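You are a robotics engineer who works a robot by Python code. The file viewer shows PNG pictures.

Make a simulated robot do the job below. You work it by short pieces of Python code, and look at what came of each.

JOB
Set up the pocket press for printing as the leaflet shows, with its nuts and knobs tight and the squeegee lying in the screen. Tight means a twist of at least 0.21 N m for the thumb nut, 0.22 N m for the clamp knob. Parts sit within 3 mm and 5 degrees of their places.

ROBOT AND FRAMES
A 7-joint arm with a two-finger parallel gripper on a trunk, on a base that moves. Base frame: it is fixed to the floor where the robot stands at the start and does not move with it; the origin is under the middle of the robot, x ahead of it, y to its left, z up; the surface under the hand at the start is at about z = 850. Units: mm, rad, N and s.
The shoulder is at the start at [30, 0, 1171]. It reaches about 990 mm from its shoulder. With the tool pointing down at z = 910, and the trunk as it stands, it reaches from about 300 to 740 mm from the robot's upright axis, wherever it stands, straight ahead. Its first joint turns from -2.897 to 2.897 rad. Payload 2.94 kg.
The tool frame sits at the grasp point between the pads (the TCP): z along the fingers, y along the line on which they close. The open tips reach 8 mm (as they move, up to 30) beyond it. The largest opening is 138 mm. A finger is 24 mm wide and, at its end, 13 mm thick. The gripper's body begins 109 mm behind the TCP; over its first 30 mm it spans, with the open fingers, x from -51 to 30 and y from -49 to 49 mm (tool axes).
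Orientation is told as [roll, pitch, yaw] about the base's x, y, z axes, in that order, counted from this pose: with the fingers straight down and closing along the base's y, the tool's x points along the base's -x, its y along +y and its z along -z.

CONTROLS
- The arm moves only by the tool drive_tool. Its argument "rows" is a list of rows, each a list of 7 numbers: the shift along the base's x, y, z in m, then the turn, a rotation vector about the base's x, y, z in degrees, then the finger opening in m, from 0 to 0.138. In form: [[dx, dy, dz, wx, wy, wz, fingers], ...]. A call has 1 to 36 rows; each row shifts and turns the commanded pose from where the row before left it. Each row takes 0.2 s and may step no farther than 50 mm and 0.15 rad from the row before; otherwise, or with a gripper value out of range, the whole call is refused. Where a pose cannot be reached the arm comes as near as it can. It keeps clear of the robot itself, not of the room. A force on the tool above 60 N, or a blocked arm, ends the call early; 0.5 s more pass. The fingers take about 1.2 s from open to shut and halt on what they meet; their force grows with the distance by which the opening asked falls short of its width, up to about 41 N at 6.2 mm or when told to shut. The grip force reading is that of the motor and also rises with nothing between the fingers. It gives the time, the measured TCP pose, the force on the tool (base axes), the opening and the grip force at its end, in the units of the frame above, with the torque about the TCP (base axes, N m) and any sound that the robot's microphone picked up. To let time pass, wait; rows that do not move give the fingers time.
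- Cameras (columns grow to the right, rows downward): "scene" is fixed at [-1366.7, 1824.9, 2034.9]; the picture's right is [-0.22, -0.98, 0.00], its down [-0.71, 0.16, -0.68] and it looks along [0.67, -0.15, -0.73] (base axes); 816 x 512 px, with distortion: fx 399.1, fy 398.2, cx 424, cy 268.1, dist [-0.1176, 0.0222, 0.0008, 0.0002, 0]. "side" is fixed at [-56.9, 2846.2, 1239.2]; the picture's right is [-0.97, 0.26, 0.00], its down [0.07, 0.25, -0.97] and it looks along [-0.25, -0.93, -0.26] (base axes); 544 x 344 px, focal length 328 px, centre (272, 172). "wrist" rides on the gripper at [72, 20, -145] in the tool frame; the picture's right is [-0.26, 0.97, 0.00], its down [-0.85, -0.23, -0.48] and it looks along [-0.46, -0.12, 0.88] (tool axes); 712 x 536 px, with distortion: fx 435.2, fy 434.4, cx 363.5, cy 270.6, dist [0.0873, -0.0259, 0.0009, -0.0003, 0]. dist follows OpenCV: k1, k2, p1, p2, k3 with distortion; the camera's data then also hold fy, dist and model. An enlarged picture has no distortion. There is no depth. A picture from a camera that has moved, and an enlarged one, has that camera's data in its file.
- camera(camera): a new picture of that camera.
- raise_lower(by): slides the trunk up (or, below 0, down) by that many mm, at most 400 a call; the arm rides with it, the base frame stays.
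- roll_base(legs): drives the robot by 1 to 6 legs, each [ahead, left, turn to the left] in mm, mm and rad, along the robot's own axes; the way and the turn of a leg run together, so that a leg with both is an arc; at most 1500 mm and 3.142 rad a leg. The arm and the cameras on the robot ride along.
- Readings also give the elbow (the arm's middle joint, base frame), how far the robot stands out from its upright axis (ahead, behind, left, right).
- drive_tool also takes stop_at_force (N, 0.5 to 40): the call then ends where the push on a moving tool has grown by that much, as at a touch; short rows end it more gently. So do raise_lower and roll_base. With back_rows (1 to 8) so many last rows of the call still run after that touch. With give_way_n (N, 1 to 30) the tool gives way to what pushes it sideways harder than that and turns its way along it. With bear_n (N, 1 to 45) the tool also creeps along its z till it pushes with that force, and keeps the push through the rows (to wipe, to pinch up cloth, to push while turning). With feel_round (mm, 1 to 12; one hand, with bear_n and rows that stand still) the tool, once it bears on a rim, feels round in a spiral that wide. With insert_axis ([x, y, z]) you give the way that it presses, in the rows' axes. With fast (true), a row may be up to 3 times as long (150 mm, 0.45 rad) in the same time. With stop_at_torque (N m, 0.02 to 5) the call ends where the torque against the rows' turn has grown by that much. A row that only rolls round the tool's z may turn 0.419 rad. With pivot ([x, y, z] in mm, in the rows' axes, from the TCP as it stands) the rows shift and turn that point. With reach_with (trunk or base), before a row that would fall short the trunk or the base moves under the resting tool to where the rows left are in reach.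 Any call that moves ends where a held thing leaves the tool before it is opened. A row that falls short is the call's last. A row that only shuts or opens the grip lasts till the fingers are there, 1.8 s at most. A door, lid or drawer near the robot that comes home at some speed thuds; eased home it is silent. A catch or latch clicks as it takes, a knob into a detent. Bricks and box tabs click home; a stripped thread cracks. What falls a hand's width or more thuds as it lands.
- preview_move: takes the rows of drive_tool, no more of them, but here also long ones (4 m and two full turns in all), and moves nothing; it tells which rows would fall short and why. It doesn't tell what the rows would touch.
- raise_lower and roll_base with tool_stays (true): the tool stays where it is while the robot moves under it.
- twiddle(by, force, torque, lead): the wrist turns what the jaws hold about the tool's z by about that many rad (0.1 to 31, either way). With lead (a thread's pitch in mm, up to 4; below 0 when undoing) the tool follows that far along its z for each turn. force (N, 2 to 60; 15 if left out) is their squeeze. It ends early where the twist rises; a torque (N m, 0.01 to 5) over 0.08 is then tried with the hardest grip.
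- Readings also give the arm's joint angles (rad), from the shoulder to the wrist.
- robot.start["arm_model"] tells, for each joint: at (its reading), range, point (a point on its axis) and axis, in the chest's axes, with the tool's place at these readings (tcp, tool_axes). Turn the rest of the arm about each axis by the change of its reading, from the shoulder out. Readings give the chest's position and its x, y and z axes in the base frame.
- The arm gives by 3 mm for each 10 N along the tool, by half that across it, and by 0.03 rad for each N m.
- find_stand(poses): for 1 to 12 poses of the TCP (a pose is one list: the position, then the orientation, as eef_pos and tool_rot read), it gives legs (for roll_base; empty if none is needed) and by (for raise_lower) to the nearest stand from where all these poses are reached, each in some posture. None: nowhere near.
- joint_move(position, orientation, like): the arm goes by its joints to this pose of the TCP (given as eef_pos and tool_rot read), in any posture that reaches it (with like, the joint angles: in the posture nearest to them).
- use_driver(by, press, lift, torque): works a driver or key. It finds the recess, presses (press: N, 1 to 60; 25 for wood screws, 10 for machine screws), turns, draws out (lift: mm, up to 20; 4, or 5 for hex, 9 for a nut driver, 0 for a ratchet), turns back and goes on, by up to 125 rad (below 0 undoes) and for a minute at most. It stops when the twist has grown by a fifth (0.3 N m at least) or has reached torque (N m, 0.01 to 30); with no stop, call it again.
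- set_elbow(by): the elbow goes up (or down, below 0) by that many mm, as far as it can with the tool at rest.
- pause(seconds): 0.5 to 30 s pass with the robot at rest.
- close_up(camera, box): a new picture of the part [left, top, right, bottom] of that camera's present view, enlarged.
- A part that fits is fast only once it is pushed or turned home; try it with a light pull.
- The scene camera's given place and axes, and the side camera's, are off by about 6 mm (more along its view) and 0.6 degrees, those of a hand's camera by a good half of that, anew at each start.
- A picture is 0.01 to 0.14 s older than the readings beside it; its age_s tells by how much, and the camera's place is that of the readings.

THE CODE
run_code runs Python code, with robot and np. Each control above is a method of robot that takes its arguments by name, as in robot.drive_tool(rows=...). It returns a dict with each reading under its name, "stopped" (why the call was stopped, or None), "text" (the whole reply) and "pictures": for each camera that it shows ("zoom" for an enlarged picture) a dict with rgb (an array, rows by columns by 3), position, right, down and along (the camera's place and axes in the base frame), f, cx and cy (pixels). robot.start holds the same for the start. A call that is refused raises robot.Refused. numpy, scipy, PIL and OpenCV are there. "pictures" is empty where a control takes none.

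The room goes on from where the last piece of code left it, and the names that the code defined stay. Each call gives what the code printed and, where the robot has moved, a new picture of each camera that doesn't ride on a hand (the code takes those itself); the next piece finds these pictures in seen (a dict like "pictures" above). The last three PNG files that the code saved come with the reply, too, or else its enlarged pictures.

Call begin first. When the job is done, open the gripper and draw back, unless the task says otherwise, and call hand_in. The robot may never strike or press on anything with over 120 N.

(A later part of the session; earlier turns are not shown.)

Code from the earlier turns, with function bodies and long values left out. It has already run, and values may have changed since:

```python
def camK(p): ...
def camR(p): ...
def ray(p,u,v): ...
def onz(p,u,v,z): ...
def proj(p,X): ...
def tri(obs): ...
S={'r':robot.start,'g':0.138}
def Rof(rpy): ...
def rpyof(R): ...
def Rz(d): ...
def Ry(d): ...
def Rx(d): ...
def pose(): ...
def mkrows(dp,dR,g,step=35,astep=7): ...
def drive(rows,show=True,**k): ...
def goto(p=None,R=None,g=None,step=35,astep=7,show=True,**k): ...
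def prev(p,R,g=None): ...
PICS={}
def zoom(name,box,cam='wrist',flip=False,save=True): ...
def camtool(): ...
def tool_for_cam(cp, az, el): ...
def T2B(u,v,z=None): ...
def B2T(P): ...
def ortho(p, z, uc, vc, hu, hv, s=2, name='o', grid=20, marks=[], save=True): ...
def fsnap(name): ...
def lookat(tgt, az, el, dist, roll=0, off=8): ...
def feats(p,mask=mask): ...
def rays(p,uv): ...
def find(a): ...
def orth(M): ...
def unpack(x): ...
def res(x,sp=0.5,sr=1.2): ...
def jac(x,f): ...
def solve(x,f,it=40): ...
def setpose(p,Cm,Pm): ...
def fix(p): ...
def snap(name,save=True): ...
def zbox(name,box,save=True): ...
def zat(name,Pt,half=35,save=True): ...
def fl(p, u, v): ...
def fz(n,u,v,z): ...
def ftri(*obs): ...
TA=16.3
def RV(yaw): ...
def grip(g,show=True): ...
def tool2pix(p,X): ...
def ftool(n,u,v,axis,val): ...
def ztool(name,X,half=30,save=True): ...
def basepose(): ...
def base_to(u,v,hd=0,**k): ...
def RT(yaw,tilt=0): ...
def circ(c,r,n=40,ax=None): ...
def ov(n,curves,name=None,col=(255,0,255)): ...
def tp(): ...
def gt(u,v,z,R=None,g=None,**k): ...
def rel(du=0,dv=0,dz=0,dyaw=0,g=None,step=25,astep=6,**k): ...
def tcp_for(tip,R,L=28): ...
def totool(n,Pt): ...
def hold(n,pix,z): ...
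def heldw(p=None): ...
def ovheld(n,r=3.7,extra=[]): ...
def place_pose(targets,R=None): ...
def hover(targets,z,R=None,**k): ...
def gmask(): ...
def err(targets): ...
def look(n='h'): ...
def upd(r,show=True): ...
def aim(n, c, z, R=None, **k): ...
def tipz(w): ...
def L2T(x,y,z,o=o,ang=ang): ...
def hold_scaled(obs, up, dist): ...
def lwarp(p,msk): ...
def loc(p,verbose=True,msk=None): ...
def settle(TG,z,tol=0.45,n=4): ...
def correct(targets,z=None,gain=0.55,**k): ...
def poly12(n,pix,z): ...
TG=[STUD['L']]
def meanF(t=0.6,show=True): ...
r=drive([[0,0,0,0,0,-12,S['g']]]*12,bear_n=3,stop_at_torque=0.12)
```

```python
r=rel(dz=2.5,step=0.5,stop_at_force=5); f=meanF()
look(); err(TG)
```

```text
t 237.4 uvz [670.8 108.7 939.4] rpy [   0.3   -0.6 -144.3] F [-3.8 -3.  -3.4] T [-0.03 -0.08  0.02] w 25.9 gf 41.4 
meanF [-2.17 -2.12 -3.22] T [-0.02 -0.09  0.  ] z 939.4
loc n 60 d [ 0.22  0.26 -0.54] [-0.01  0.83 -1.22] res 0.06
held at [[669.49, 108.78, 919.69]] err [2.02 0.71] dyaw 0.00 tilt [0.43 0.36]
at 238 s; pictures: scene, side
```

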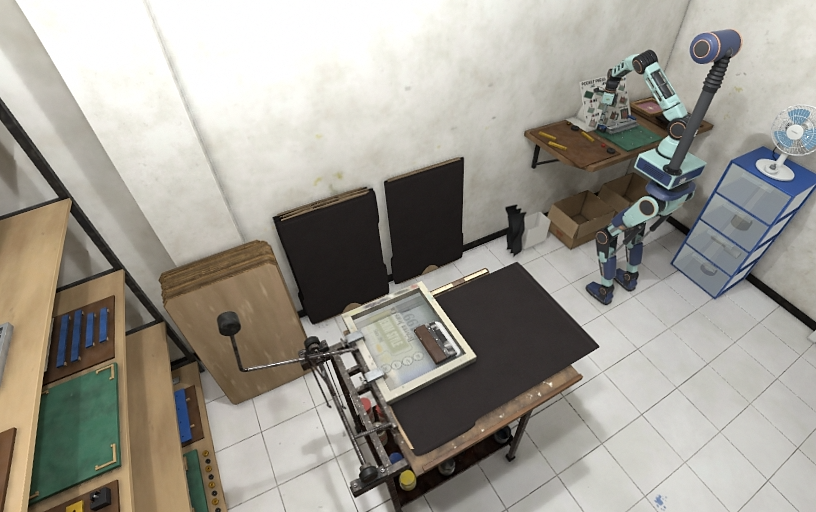

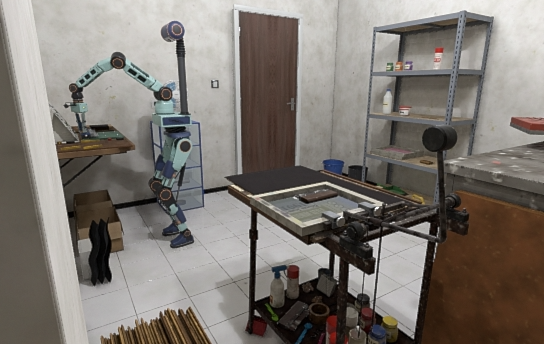

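```python
rel(dz=-1.2); grip(0.038)
rel(dyaw=144,astep=15)
def center_on(t,z,R,n=4,tol=0.35):
    S['held']=dict(pts=np.array([[0,-0.3,20.]]),up=np.array([0,0,-1.]))
    return settle([np.array([t[0],t[1],z-20])],z-20,tol,n)
center_on((671.3,109.5),941,RT(0))
ztool('hz',(0,0,25),28)
r=robot.twiddle(by=12.5,force=15,torque=0.33,lead=1.0); upd(r); print(r['text'])
look(); ztool('hz2',(0,0,25),28)
```

```text
t 238.3 uvz [670.8 108.7 939.4] rpy [   0.3   -0.6 -144.3] F [-1.6 -2.1 -1.2] T [-0.02 -0.02 -0.03] w 25.9 gf 41.1 
t 238.9 uvz [670.  111.1 939.8] rpy [   0.3   -0.2 -144.1] F [ 0.6 -0.4 -0.3] T [-0.01  0.   -0.02] w 37.9 gf 0.5 
   > mean force: [-0.65, -0.64, -0.7]
t 241.3 uvz [671.9 110.  939.7] rpy [ 0.4 -0.6  0.1] F [0.3 0.3 0. ] T [ 0.05  0.02 -0.02] w 37.9 gf 0.2 
loc n 57 d [-0.17  0.31  0.27] [ 0.56  0.16 -0.89] res 0.04
held at [[671.7, 110.43, 920.58]] err [-0.4  -0.93] dyaw 0.00 tilt [-0.56 -0.44]
loc n 53 d [0.21 0.93 0.96] [-0.03 -0.24  0.37] res 0.06
held at [[671.53, 110.59, 920.16]] err [-0.23 -1.09] dyaw 0.00 tilt [ 0.17 -0.21]
loc n 60 d [ 0.46  0.75 -0.37] [ 0.31  0.   -0.32] res 0.05
held at [[670.68, 109.38, 921.71]] err [0.62 0.12] dyaw 0.00 tilt [ 0.1  -0.24]
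loc n 59 d [ 0.12  1.18 -0.69] [ 0.37  0.25 -0.24] res 0.05
held at [[671.16, 110.35, 920.32]] err [ 0.14 -0.85] dyaw 0.00 tilt [ 0.19 -0.24]
t 278.9 uvz [668.8 109.3 937.8] rpy [  -0.3    0.2 -176.4] F [ 1.   0.3 -0.5] T [0.01 0.01 0.  ] w 41.3 gf 0.4 
   > mean force: [0.16, -0.09, -0.08] | fingers rolled: 12.497 | strokes: 5
time: 278.9
eef_pos: [611.2, 292.6, 937.8]
tool_rot: [-0.005, 0.004, -2.795]
wrist_force: [0.9, 0.6, -0.5]
mean force: [0.16, -0.09, -0.08]
ft_torque: [0.01, 0.01, 0.0]
gripper_width: 41.3
gripper_force: 0.4
joint angles: [-0.241, 0.862, -0.686, 1.538, 0.628, 0.97, 2.443]
elbow: [321.2, 377.5, 1383.9]
trunk travel left (down, up): [-391.0, 62.0]
robot x, y, heading: [26.7, 240.0, 0.284]
stands out: [673.0, 283.0, 283.0, 283.0]
chest position: [29.2, 240.8, 1171.6]
chest axes: [[0.9596, 0.2814, 0.0], [-0.2814, 0.9596, 0.0], [0.0, 0.0, 1.0]]
fingers rolled: 12.497
strokes: 5
loc n 57 d [ 1.25  0.24 -0.25] [-0.78  0.76 -1.29] res 0.08
at 279 s; pictures: scene, side, hz.png, hz2.png
```

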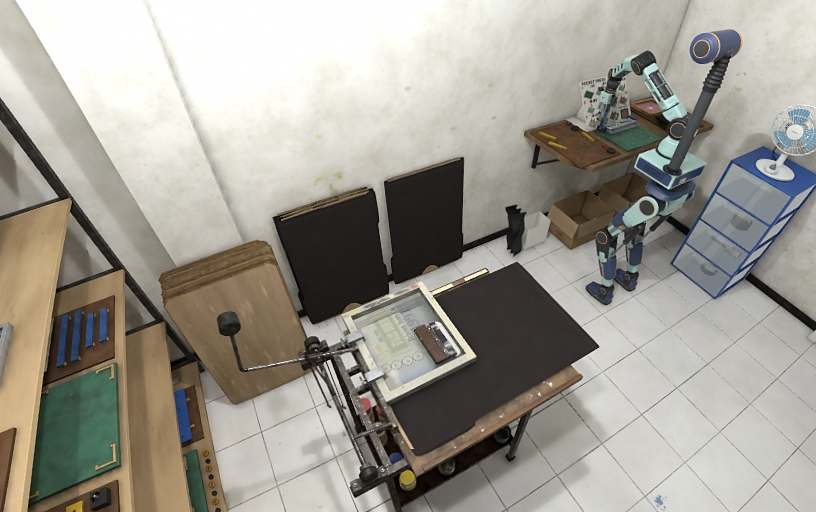

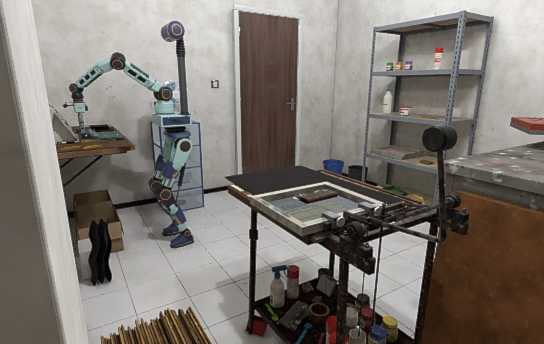

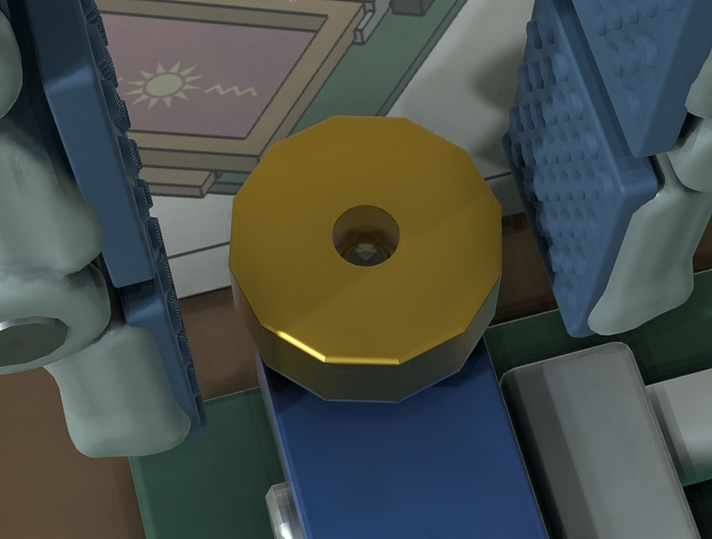

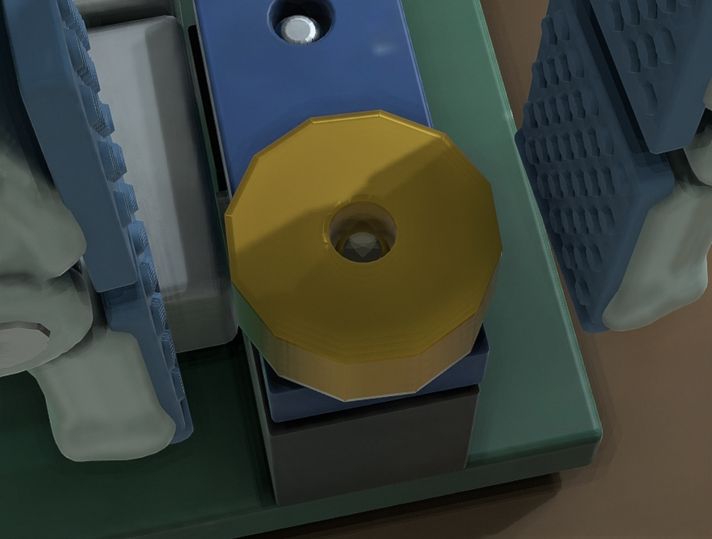

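```python
def zon(n,u,v,xy):
    p=PICS[n]; w=B2T(ray(p,*fl(p,u,v))); o=B2T(p['position']); t=(np.array(xy[:2])-o[:2])@w[:2]/(w[:2]@w[:2]); return o+t*w
print(zon('hz',366,235.5,(671.3,109.5)),zon('hz2',363,232,(671.3,109.5)))
r=robot.twiddle(by=19,force=15,torque=0.33,lead=1.0); upd(r)
look(); ztool('hz2',(0,0,25),28)
```

```text
[671.3  109.5  922.76] [671.28 109.41 922.03]
t 339.0 uvz [669.6 109.5 934.9] rpy [  0.3  -0.1 -65. ] F [ 0.4  0.2 -0.3] T [-0.03  0.02  0.03] w 39.4 gf 0.1 STOP
   > mean force: [0.21, 0.04, -0.21] | fingers rolled: 10.542 | strokes: 7 | stopped: the twist at the wrist rose to the torque asked for
loc n 45 d [ 0.78  0.59 -0.84] [-0.9   0.24 -0.22] res 0.07
at 339 s; pictures: scene, side, hz2.png
```

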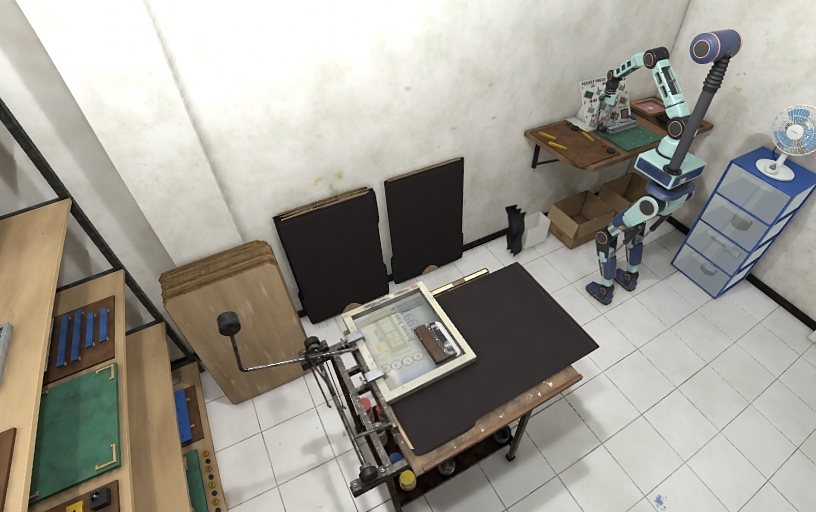

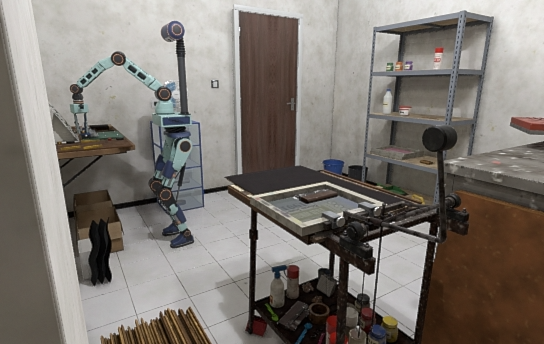

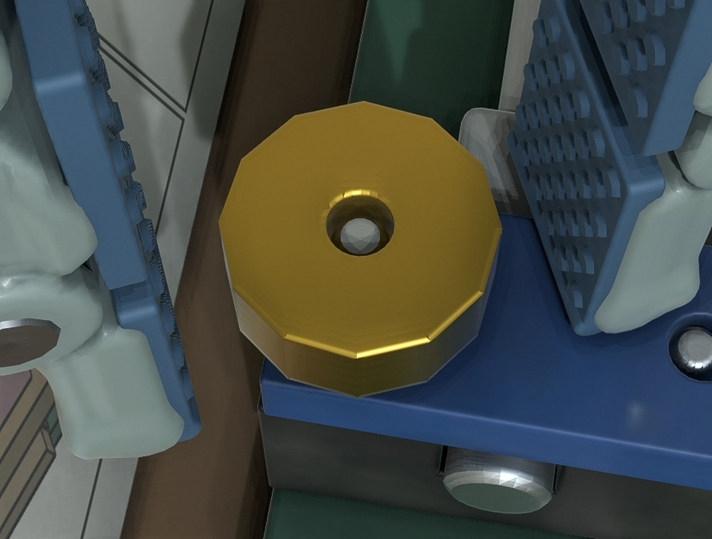

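```python
print(zon('hz2',360,225,(671.3,109.5)))
def meanT(n=6):
    Ts=[];Fs=[]
    for i in range(n):
        r=upd(robot.pause(seconds=0.5),False); Ts.append(B2T(r['ft_torque'])); Fs.append(B2T(r['mean force']))
    return np.mean(Ts,0),np.mean(Fs,0)
def yawnow(): return np.degrees(S['r']['tool_rot'][2])-TA
def torque_check(target=0.30,maxdeg=25,g=0.015):
    T0,F0=meanT(4); grip(g); y0=yawnow(); T,F=meanT(4); print('gripped Tz %.3f'%(T[2]-T0[2]),F)
    tot=0
    while tot<maxdeg:
        st=0.4 if T[2]-T0[2]>0.15 else 0.8
        r=drive([[0,0,0,0,0,-st,g]],False); tot+=st
        T,F=meanT(3); print('cmd %.1f yaw %.2f Tz %.3f'%(tot,yawnow()-y0,T[2]-T0[2]),F.round(1),S['r']['gripper_width'],[l for l in r['text'].split('\n') if 'sound' in l or 'heard' in l])
        if T[2]-T0[2]>=target: break
    return tot
rel(dz=4.5)
tot=torque_check(0.30,12)
```

```text
[671.08 109.46 919.56]
t 339.8 uvz [670.  109.8 937.9] rpy [  0.3  -0.1 -65. ] F [-0.4  0.4 -0.1] T [ 0.01 -0.    0.01] w 37.7 gf 0.0 
t 342.6 uvz [670.1 109.9 937.8] rpy [  0.3  -0.1 -64.9] F [-0.5  0.4 -0.1] T [-0.   -0.01  0.07] w 26.8 gf 41.3 
   > mean force: [0.1, -0.17, -0.25]
gripped Tz 0.100 [0.19 0.16 0.3 ]
cmd 0.8 yaw -0.69 Tz 0.143 [-0.1  0.1  0.1] 26.8 []
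cmd 1.6 yaw -1.49 Tz 0.133 [ 0.  -0.3  0.3] 26.8 []
cmd 2.4 yaw -2.41 Tz 0.130 [-0.2 -0.2 -0. ] 26.8 []
cmd 3.2 yaw -3.09 Tz 0.127 [-0.1 -0.4 -0.1] 26.8 []
cmd 4.0 yaw -3.95 Tz 0.147 [-0.5 -0.  -0. ] 26.8 []
cmd 4.8 yaw -4.70 Tz 0.173 [-0.  -0.1 -0.1] 26.8 []
cmd 5.2 yaw -4.87 Tz 0.163 [-0.2 -0.1 -0. ] 26.3 []
cmd 5.6 yaw -5.39 Tz 0.173 [-0.5  0.1 -0. ] 26.3 []
cmd 6.0 yaw -5.67 Tz 0.163 [-0.9  0.1 -2.6] 26.3 []
cmd 6.4 yaw -6.25 Tz 0.210 [-1.2  0.2 -2.7] 26.3 []
cmd 6.8 yaw -6.88 Tz 0.150 [-1.3 -0.1 -2.7] 26.3 []
cmd 7.6 yaw -7.39 Tz 0.147 [-1.4  0.1 -2.8] 26.3 []
cmd 8.4 yaw -8.42 Tz 0.173 [-1.4  0.2 -3. ] 26.3 []
cmd 8.8 yaw -8.71 Tz 0.147 [-1.3 -0.  -2.9] 26.3 []
cmd 9.6 yaw -9.45 Tz 0.147 [-1.4 -0.1 -2.8] 26.3 []
cmd 10.4 yaw -10.20 Tz 0.147 [-1.6  0.4 -2.4] 26.3 []
cmd 11.2 yaw -10.94 Tz 0.130 [-1.6  0.2 -2.9] 26.3 []
cmd 12.0 yaw -11.80 Tz 0.157 [-1.4  0.3 -2.7] 26.3 []
at 379 s; pictures: scene, side
```

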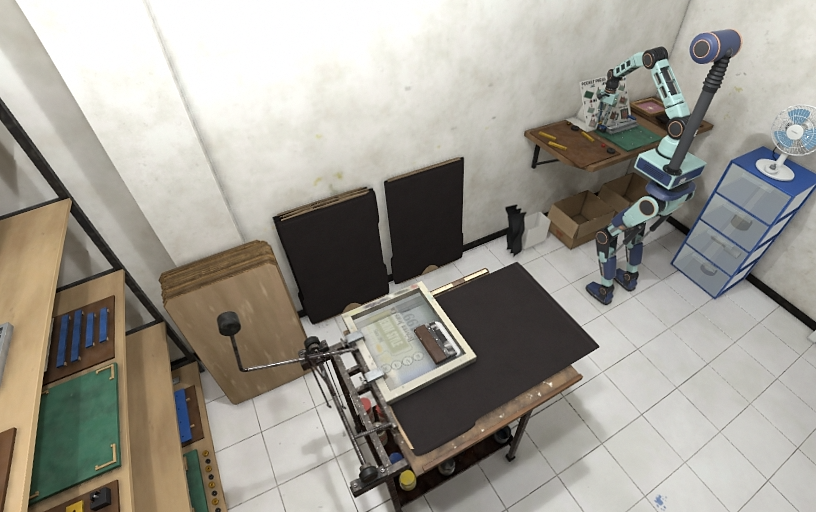

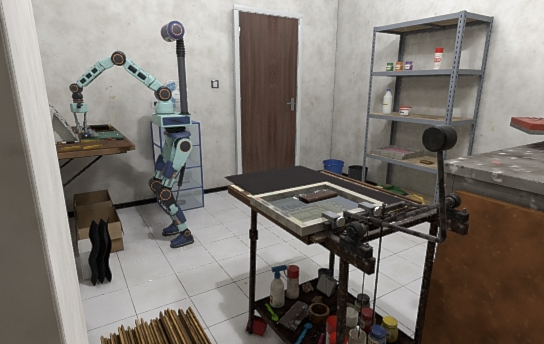

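```python
poly12('hz2',[(363,100),(430,117),(484,164),(502,230),(485,292),(429,340),(357,357),(285,338),(233,290),(219,224),(241,159),(296,114)],919.6)
look(); ztool('hz3',(0,0,20),22)
```

```text
c [671.09 109.37] R 14.083610764671873 vertex phase 8.298270134353706
loc n 50 d [ 0.63 -0.3  -0.32] [-1.17  0.2   0.35] res 0.05
at 379 s; pictures: hz3.png
```

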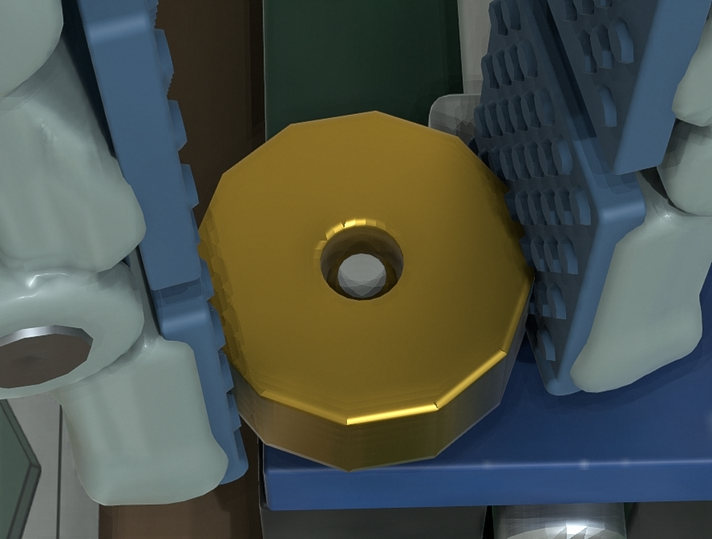

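```python
poly12('hz3',[(376,110),(458,136),(507,352),(437,408),(347,424),(267,395),(221,175),(289,124)],919.6)
print(zon('hz3',362,262,(671.2,109.45)))
```

```text
c [671.06 109.29] R 14.034733134108208 vertex phase -6.524219760134641
[671.09 109.45 919.69]
at 379 s; pictures: none, as the robot has not moved
```

```python
def tighten(target=0.30,maxdeg=60,step=5,T0=0.0,dz=0):
    tot=0;y0=yawnow();g=S['g'];last=0
    while tot<maxdeg:
        st=step
        r=drive([[0,0,-st/360*0.001,0,0,-st,g]],False,stop_at_torque=0.15); tot+=st
        T,F=meanT(3); print('cmd %.1f yaw %.2f Tz %.3f'%(tot,yawnow()-y0,T[2]-T0),F.round(1),S['r']['gripper_width'],r['stopped'] or '',[l for l in r['text'].split('\n') if 'sound' in l or 'heard' in l])
        if T[2]-T0>=target: break
    return tot
rel(dz=-0.6)
tighten(0.28,60)
```

```text
t 379.4 uvz [670.2 109.7 937.9] rpy [  0.2  -0.1 -76.7] F [-1.8  0.7 -1. ] T [-0.04  0.01  0.11] w 26.3 gf 41.1 
cmd 5.0 yaw -0.97 Tz -0.063 [-0.3 -0.4 -0. ] 26.1 stopped in row 1: the torque grew by the amount asked; the commanded pose is now the measured one []
cmd 10.0 yaw -1.66 Tz -0.047 [0.1 0.2 0.1] 26.1 stopped in row 1: the torque grew by the amount asked; the commanded pose is now the measured one []
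cmd 15.0 yaw -2.75 Tz -0.070 [-0.4  0.1  0.1] 26.1 stopped in row 1: the torque grew by the amount asked; the commanded pose is now the measured one []
cmd 20.0 yaw -3.55 Tz -0.057 [ 0.1  0.5 -0. ] 26.1 stopped in row 1: the torque grew by the amount asked; the commanded pose is now the measured one []
cmd 25.0 yaw -4.35 Tz -0.067 [-0.1  0.3  0.2] 26.1 stopped in row 1: the torque grew by the amount asked; the commanded pose is now the measured one []
cmd 30.0 yaw -5.16 Tz -0.053 [-0.1  0.1 -0.2] 26.1 stopped in row 1: the torque grew by the amount asked; the commanded pose is now the measured one []
cmd 35.0 yaw -5.96 Tz -0.060 [-0.   0.1 -0.1] 26.1 stopped in row 1: the torque grew by the amount asked; the commanded pose is now the measured one []
cmd 40.0 yaw -6.76 Tz -0.063 [-0.1 -0.1 -0. ] 26.1 stopped in row 1: the torque grew by the amount asked; the commanded pose is now the measured one []
cmd 45.0 yaw -7.45 Tz -0.060 [ 0.1 -0.4  0.1] 26.1 stopped in row 1: the torque grew by the amount asked; the commanded pose is now the measured one []
cmd 50.0 yaw -8.48 Tz -0.037 [ 0.3 -0.4  0. ] 26.1 stopped in row 1: the torque grew by the amount asked; the commanded pose is now the measured one []
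cmd 55.0 yaw -9.28 Tz -0.047 [ 0.  -0.3  0.1] 26.1 stopped in row 1: the torque grew by the amount asked; the commanded pose is now the measured one []
cmd 60.0 yaw -10.20 Tz -0.063 [ 0.3 -0.2  0.2] 26.1 stopped in row 1: the torque grew by the amount asked; the commanded pose is now the measured one []
at 407 s; pictures: scene, side
```

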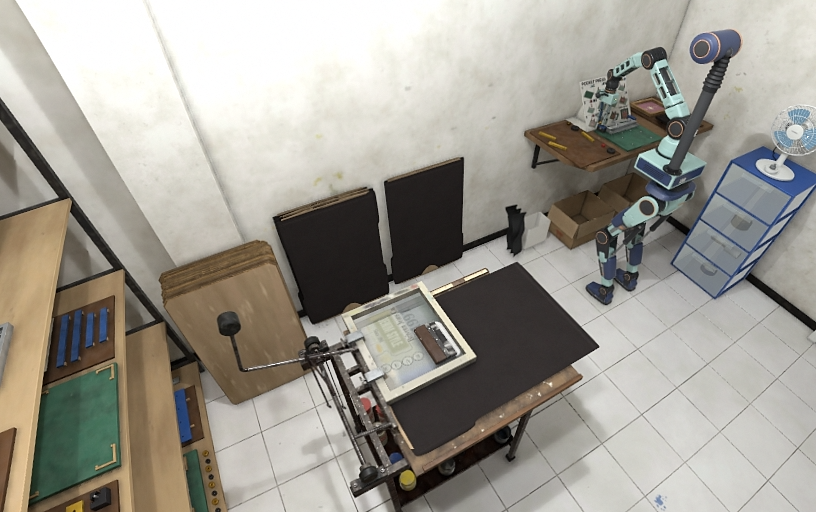

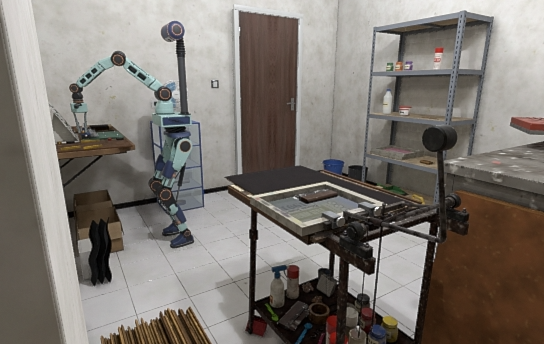

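```python
def tighten(target=0.30,maxdeg=60,step=4,T0=0.0,lim=0.42):
    tot=0;y0=yawnow();g=S['g'];last=0
    while tot<maxdeg:
        st=step; n=int(np.ceil(st/0.8))
        r=drive([[0,0,-st/n/360*0.001,0,0,-st/n,g]]*n,False,stop_at_torque=max(0.12,lim-max(last,0))); tot+=st
        t1=r['ft_torque'][2]
        T,F=meanT(3); last=T[2]-T0
        print('cmd %.1f yaw %.2f T1 %.2f Tz %.3f'%(tot,yawnow()-y0,t1,last),F.round(1),S['r']['gripper_width'],r['stopped'] or '',[l for l in r['text'].split('\n') if 'sound' in l or 'heard' in l])
        if last>=target or r['stopped']: break
    return tot
tighten(0.28,40)
```

```text
cmd 4.0 yaw -3.67 T1 0.18 Tz 0.123 [0.  0.1 2.5] 26.1  []
cmd 8.0 yaw -4.70 T1 -0.04 Tz -0.033 [ 0.1 -0.2  0.2] 26.1 stopped in row 3: the torque grew by the amount asked; the commanded pose is now the measured one []
at 414 s; pictures: scene, side
```

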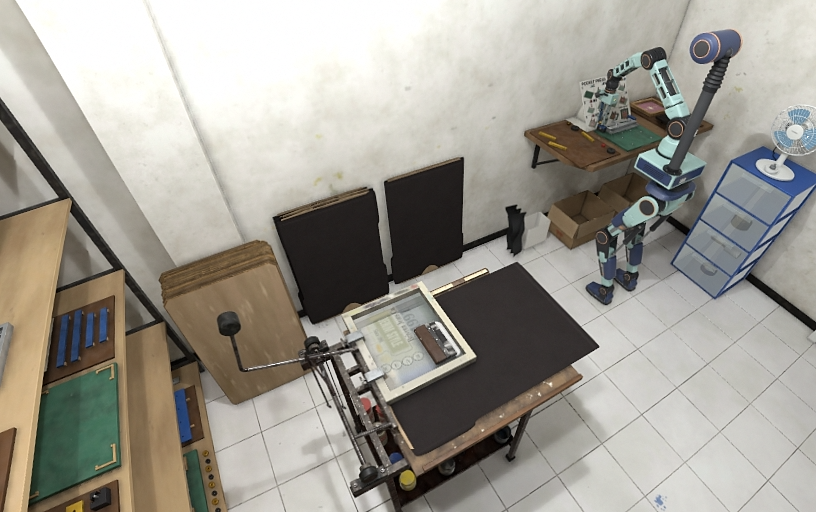

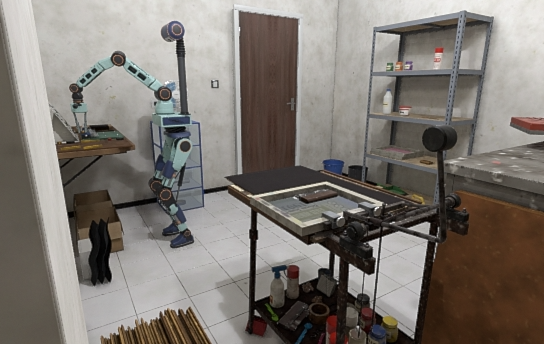

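```python
def slowturn(deg,rate=0.15,lim=0.35):
    n=int(round(deg/rate)); y0=yawnow()
    r=drive([[0,0,-rate/360*0.001,0,0,-rate,S['g']]]*n,False,stop_at_torque=lim)
    t1=r['ft_torque'][2]; Ts=[];ex=[l for l in r['text'].split('\n') if 'sound' in l or 'heard' in l]
    for i in range(6): Ts.append(upd(robot.pause(seconds=0.5),False)['ft_torque'][2])
    print('yaw %.2f (%.2f)'%(yawnow(),yawnow()-y0),'T1',t1,Ts,'mean %.3f'%np.mean(Ts),B2T(S['r']['mean force']).round(1),S['r']['gripper_width'],r['stopped'] or '',ex)
    return r,np.mean(Ts)
for i in range(3):
    r,T=slowturn(4.5,0.15,0.35 if i==0 else 0.2)
    if r['stopped'] or T>0.27: break
look(); ztool('hz3',(0,0,20),22)
```

```text
yaw -94.16 (-2.52) T1 -0.03 [-0.05, -0.05, 0.02, 0.0, 0.0, -0.02] mean -0.017 [0.4 0.  0. ] 26.1 stopped in row 23: the torque grew by the amount asked; the commanded pose is now the measured one []
loc n 60 d [ 0.57  0.47 -0.05] [-1.57  0.21  0.34] res 0.06
at 423 s; pictures: scene, side, hz3.png
```

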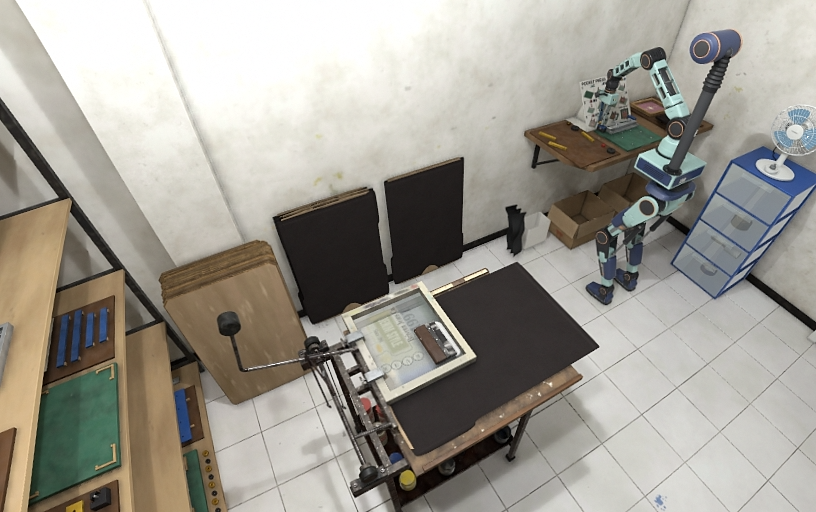

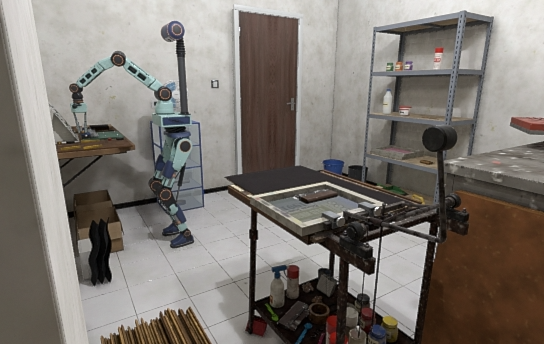

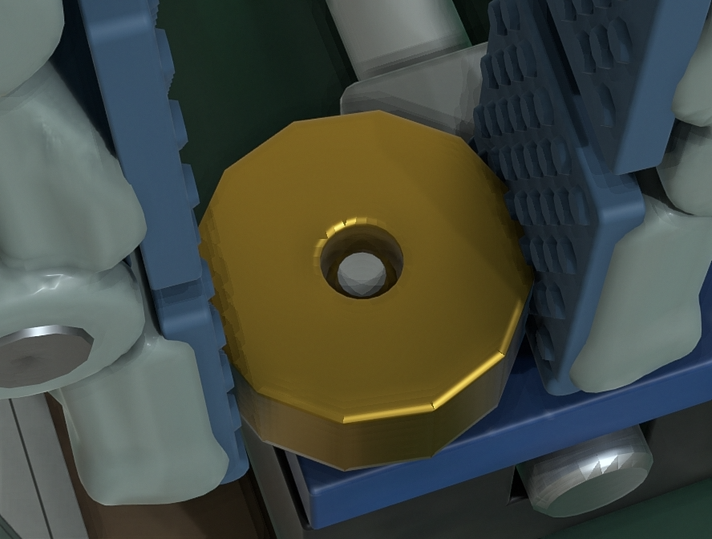

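```python
def creep(nsteps=10,st=0.3,target=0.33):
    y0=yawnow()
    for i in range(nsteps):
        r=drive([[0,0,0,0,0,-st/3,S['g']]]*3,False); Ts=[r['ft_torque'][2]]
        ex=[l for l in r['text'].split('\n') if 'sound' in l or 'heard' in l]
        for j in range(4): Ts.append(upd(robot.pause(seconds=0.5),False)['ft_torque'][2])
        print('cmd %.1f yaw %.2f'%((i+1)*st,yawnow()-y0),Ts,'mean %.3f'%np.mean(Ts),ex)
        if np.mean(Ts)>=target: break
creep(12)
```

```text
cmd 0.3 yaw 0.06 [0.02, -0.01, -0.04, 0.03, 0.04] mean 0.008 []
cmd 0.6 yaw -0.29 [0.15, 0.15, 0.11, 0.11, 0.13] mean 0.130 []
cmd 0.9 yaw -0.52 [0.21, 0.12, 0.12, 0.16, 0.13] mean 0.148 []
cmd 1.2 yaw -0.92 [0.22, 0.17, 0.13, 0.14, 0.15] mean 0.162 []
cmd 1.5 yaw -1.03 [0.17, 0.11, 0.14, 0.13, 0.16] mean 0.142 []
cmd 1.8 yaw -1.38 [0.17, 0.16, 0.12, 0.15, 0.13] mean 0.146 []
cmd 2.1 yaw -1.66 [0.18, 0.12, 0.12, 0.15, 0.09] mean 0.132 []
cmd 2.4 yaw -2.01 [0.14, 0.13, 0.12, 0.13, 0.15] mean 0.134 []
cmd 2.7 yaw -2.41 [0.24, 0.13, 0.15, 0.12, 0.12] mean 0.152 []
cmd 3.0 yaw -2.69 [0.19, 0.15, 0.13, 0.12, 0.16] mean 0.150 []
cmd 3.3 yaw -2.86 [0.21, 0.15, 0.12, 0.13, 0.12] mean 0.146 []
cmd 3.6 yaw -3.09 [0.18, 0.16, 0.12, 0.1, 0.16] mean 0.144 []
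at 456 s; pictures: scene, side
```

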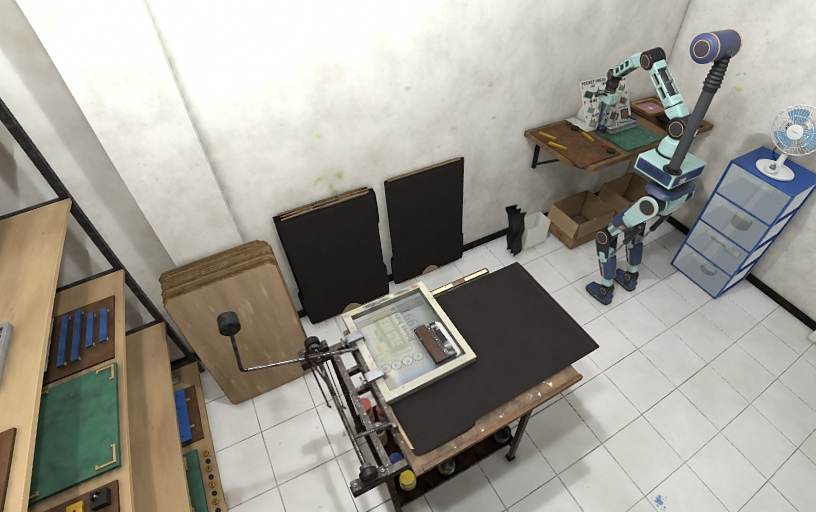

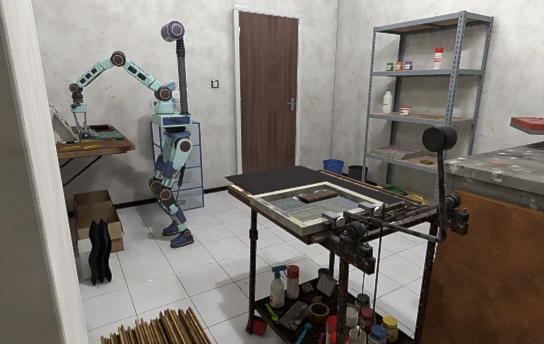

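```python
drive([[0,0,0,0,0,0.25,S['g']]]); grip(0.042)
rel(dz=40,step=10,stop_at_force=5); rel(du=-40,dz=30)
gt(680,300,1000,RT(-90))
R=RT(-90,12)
goto(tcp_for((800,232,925),R),R,0.044,step=20)
print(S['r']['joint angles'],S['r']['elbow'])
snap('v1'); zat('v1z',(812.5,227.4,873),25)
zoom('z1',[560,40,680,140],cam='scene')
```

```text
t 455.9 uvz [670.2 109.7 937.7] rpy [  0.1  -0.2 -97.3] F [ 0.2 -1.1  0.1] T [-0.02 -0.01  0.15] w 26.1 gf 41.1 
t 456.5 uvz [670.3 109.8 937.7] rpy [  0.1  -0.2 -97.3] F [-0.4  0.  -0.2] T [ 0.02  0.02 -0.01] w 42.2 gf 0.1 
   > mean force: [-0.02, -0.23, 0.04]
t 458.5 uvz [669.9 108.3 979.7] rpy [  0.1  -0.2 -97.3] F [ 0.1 -0.8 -0.3] T [0.   0.01 0.03] w 42.2 gf 0.6 
t 459.4 uvz [ 630.3  108.8 1007.9] rpy [  0.2  -0.2 -97.3] F [ 0.   0.1 -0.8] T [0.02 0.01 0.01] w 42.2 gf 0.1 
t 461.0 uvz [ 680.2  300.1 1000.3] rpy [ -0.4  -0.4 -90.1] F [ 0.8  0.6 -0.3] T [ 0.02 -0.02 -0.01] w 42.2 gf 0.1 
t 463.1 uvz [800.  236.8 951.9] rpy [  0.1 -11.2 -90.1] F [-0.1 -0.3  0.4] T [-0.06  0.02  0.01] w 44.3 gf 0.0 
[-0.255, 1.129, -0.408, 0.812, 0.18, 1.253, 1.583] [356.5, 413.7, 1295.7]
at 463 s; pictures: scene, side, v1.png, v1z.png, z1.png
```

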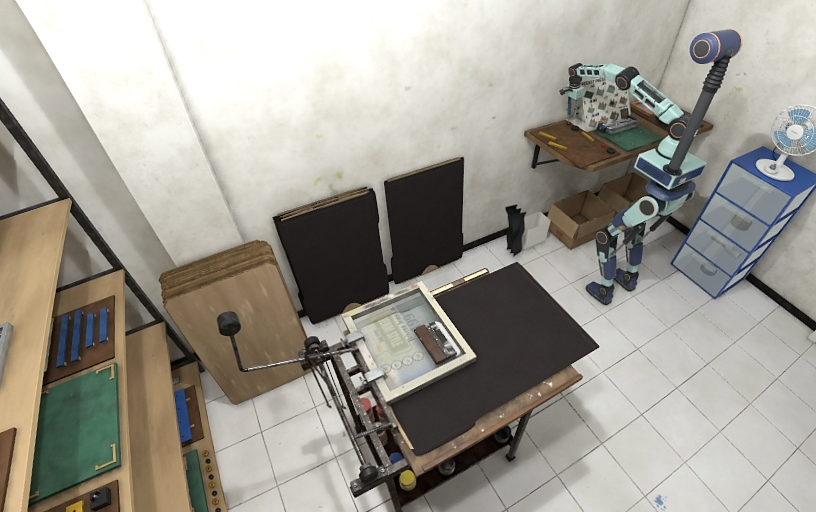

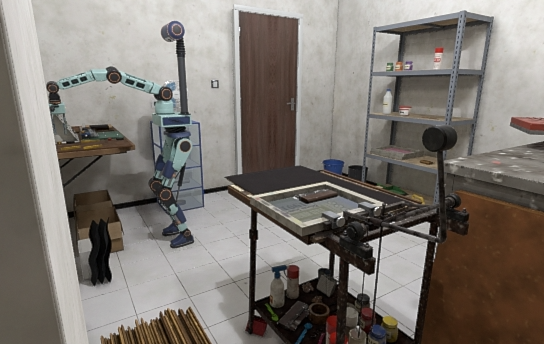

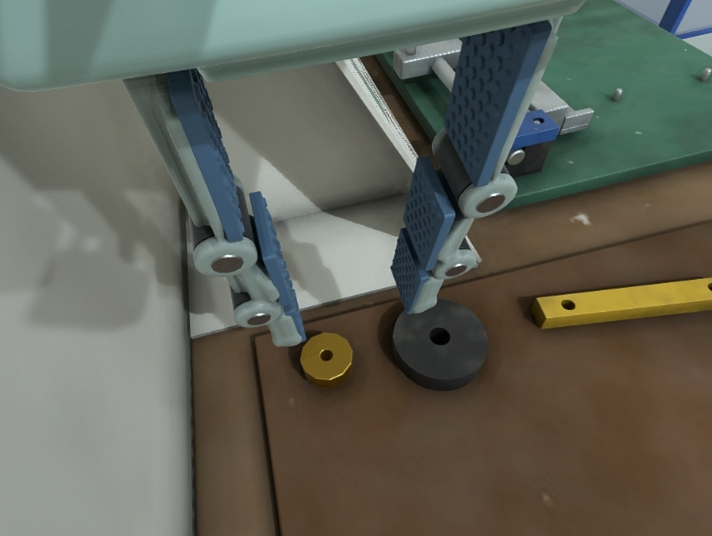

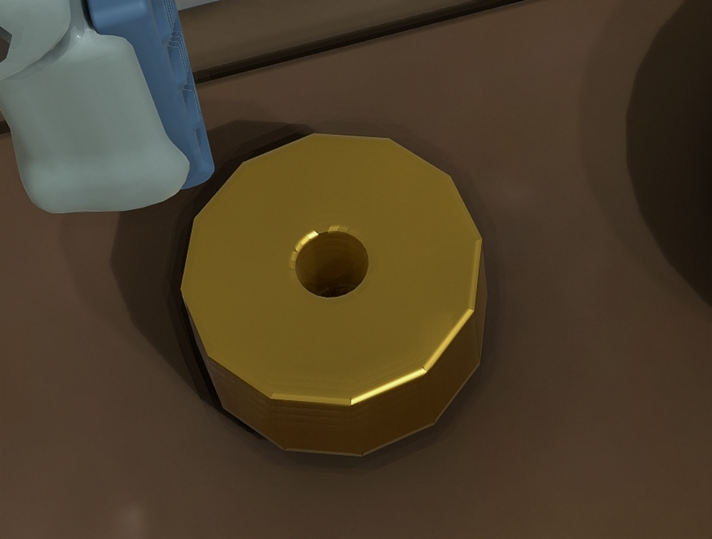

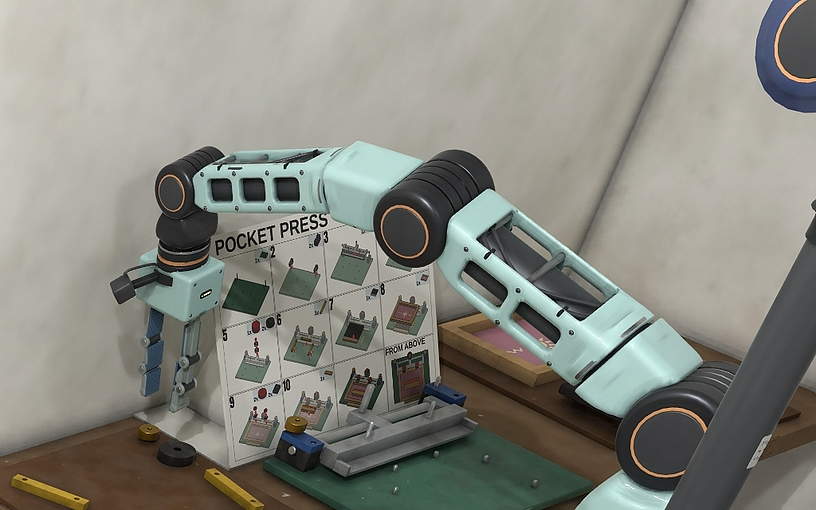

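```python
c,ph=poly12('v1z',[(314,133),(389,138),(450,176),(483,239),(474,311),(427,373),(352,405),(272,399),(208,357),(181,289),(194,217),(243,162)],876)
print(fz('v1z',331.5,264,876),fz('v1z',362,456,864),fz('v1z',352,405,876))
yw=(ph+15+5-90+90+15)%30-15-90; print(yw)
R=RT(yw,12)
def aimtip(n,tip,R,L=29.5,**k):
    P_,R_=PICS[n]['tool']; d=T2B(*tip)-R@np.array([0,-0.5,L])-P_
    return drive(mkrows(d,R@R_.T,k.pop('g',S['g']),k.pop('step',12),4),**k)
aimtip('v1',(c[0],c[1]-1,890),R,g=0.037,stop_at_force=5)
snap('v2'); ztool('v2z',(0,0,35),30)
```

```text
c [814.49 227.72] R 14.033994110349159 vertex phase -6.0686614576441285
[814.53 227.72 876.  ] [815.92 241.16 864.  ] [815.93 241.66 876.  ]
-76.06866145764413
t 465.0 uvz [813.1 233.  918.6] rpy [  0.3 -12.1 -76.1] F [ 1.   0.  -0.1] T [0.   0.   0.02] w 36.5 gf 0.3
at 465 s; pictures: scene, side, v2.png, v2z.png
```

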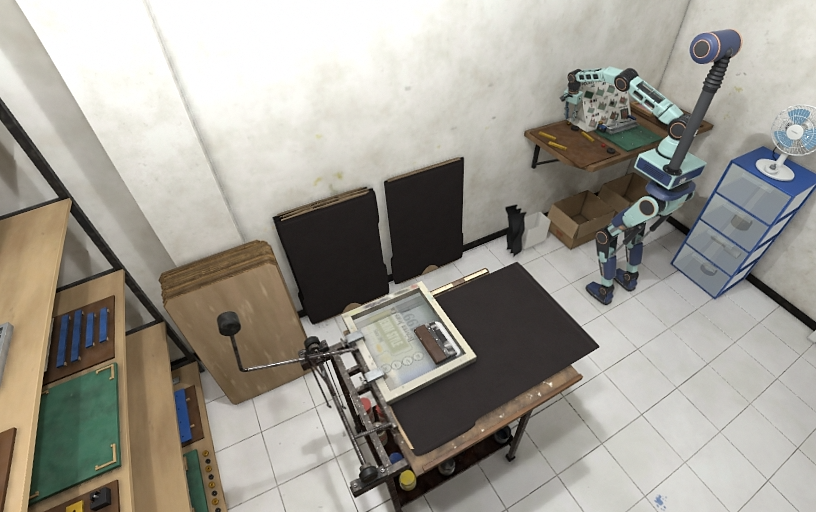

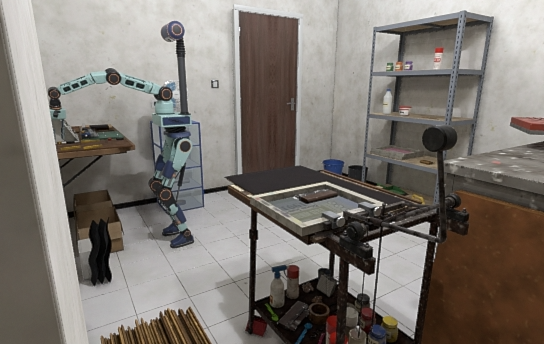

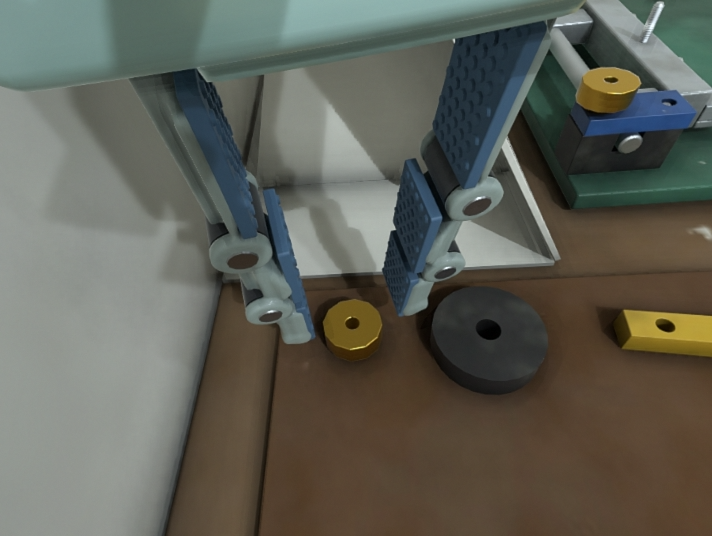

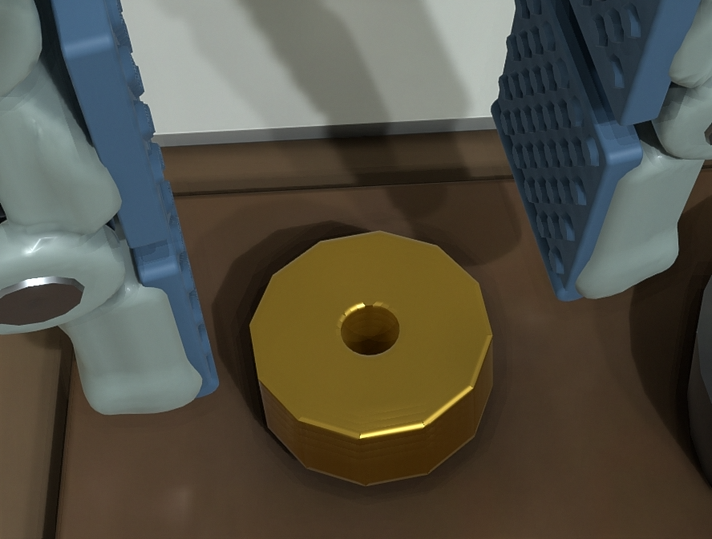

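```python
c=fz('v2z',370,329,876); print(c)
aimtip('v2',(c[0],c[1]-1,865.5),R,step=6,stop_at_force=4)
grip(0.031); grip(0.015)
snap('v3',save=False); ztool('v3z',(0,0,20),22)
z0=tp()[2]
rel(dz=6,step=3); rel(dv=25,dz=25,step=10)
p_=tp(); gt(690,345,p_[2],step=20)
rel(dz=z0-tp()[2]+4,step=10)
r=rel(dz=-8,step=1,stop_at_force=3)
```

```text
[813.89 228.7  876.  ]
t 466.4 uvz [814.2 234.7 894.8] rpy [  0.  -12.  -76.1] F [-0.4  0.3  0.2] T [-0.03  0.04 -0.03] w 36.5 gf 0.3 
t 466.9 uvz [814.2 234.8 894.9] rpy [  0.  -12.  -76.1] F [-0.5 -0.5  0.4] T [-0.02  0.01  0.  ] w 31.7 gf 0.1 
   > mean force: [0.19, -0.07, -0.32]
t 467.8 uvz [814.2 234.8 894.8] rpy [  0.  -12.  -76.1] F [0.2 1.  1. ] T [ 0.02  0.02 -0.02] w 26.0 gf 39.8 
   > mean force: [-0.02, -0.38, 0.37]
t 468.5 uvz [813.4 232.9 901.6] rpy [  0.  -11.9 -76.1] F [-0.4 -0.2 -0.4] T [ 0.03 -0.02  0.01] w 26.0 gf 39.9 
t 469.7 uvz [813.  259.4 926.1] rpy [ -0. -12. -76.] F [-0.1  0.2 -0.6] T [ 0.01 -0.01  0.  ] w 26.0 gf 39.5 
t 471.7 uvz [689.8 344.9 926.6] rpy [ -0.4 -12.3 -76. ] F [-0.2  0.5 -1.3] T [-0.04 -0.02 -0.03] w 26.0 gf 40.1 
t 472.7 uvz [689.9 345.1 897.5] rpy [ -0.6 -12.  -75.9] F [ 0.6  0.3 -0.4] T [-0.02  0.02  0.04] w 26.0 gf 39.8 
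t 474.3 uvz [690.4 344.5 895.1] rpy [ -0.6 -12.  -75.9] F [-0.7 -0.2  0.2] T [-0.03 -0.03  0.01] w 26.0 gf 39.3 STOP
   > stopped in row 6: the force on the tool changed by as much as was asked
at 474 s; pictures: scene, side, v3z.png
```

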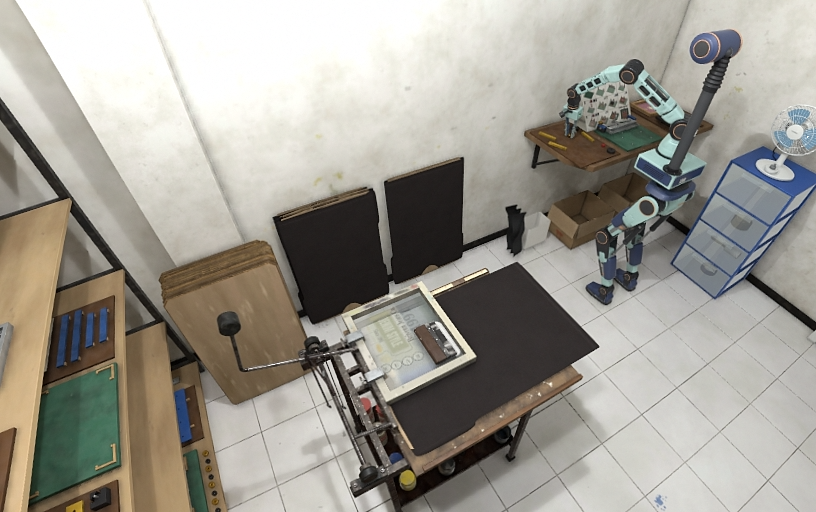

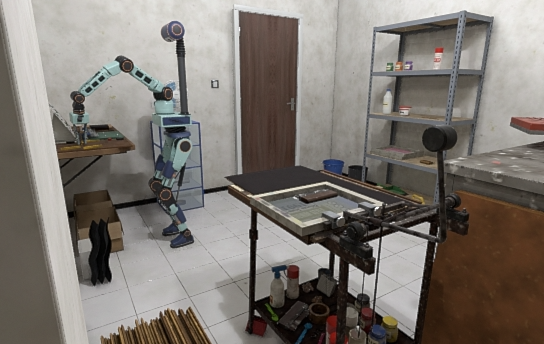

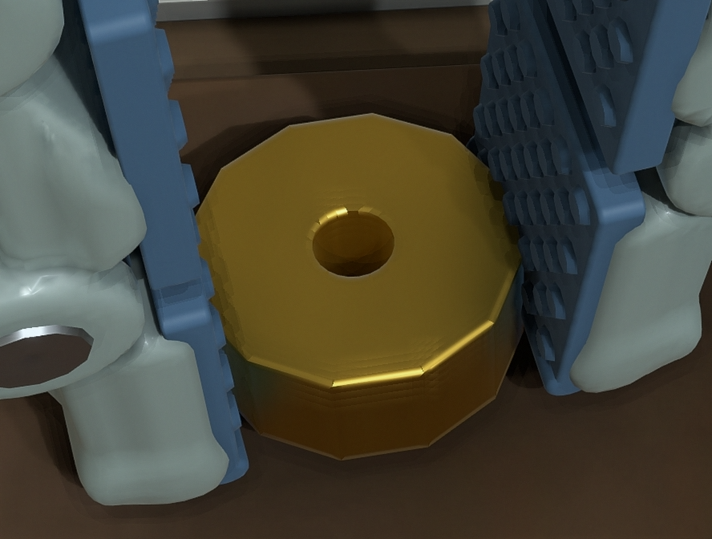

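```python
grip(0.040); rel(dz=30,step=10)
c=np.array([691.5,338.5]); R=RT(-16)
gt(c[0],c[1],925,R); gt(c[0],c[1],912,R)
snap('u2',save=False); ztool('u2z',(0,0,36),22)
```

```text
t 474.9 uvz [690.4 344.5 895. ] rpy [ -0.6 -12.  -75.9] F [-0.2  0.3  0.5] T [ 0.02  0.03 -0.04] w 40.2 gf 0.0 
   > mean force: [0.08, -0.07, -0.09]
t 476.0 uvz [690.5 345.  925.4] rpy [ -0.4 -12.  -75.9] F [-0.9 -0.4 -0.6] T [ 0.02 -0.02  0.01] w 40.2 gf 0.0 
t 478.4 uvz [692.1 337.9 924.2] rpy [  0.2  -0.2 -16.2] F [ 0.5 -0.2 -0.5] T [ 0.01 -0.   -0.01] w 40.2 gf 0.5 
t 479.1 uvz [690.5 337.5 912.3] rpy [ -0.2   0.4 -15.8] F [ 0.2 -0.4 -0.7] T [-0.02 -0.   -0.01] w 40.2 gf 0.6
at 479 s; pictures: scene, side, u2z.png
```

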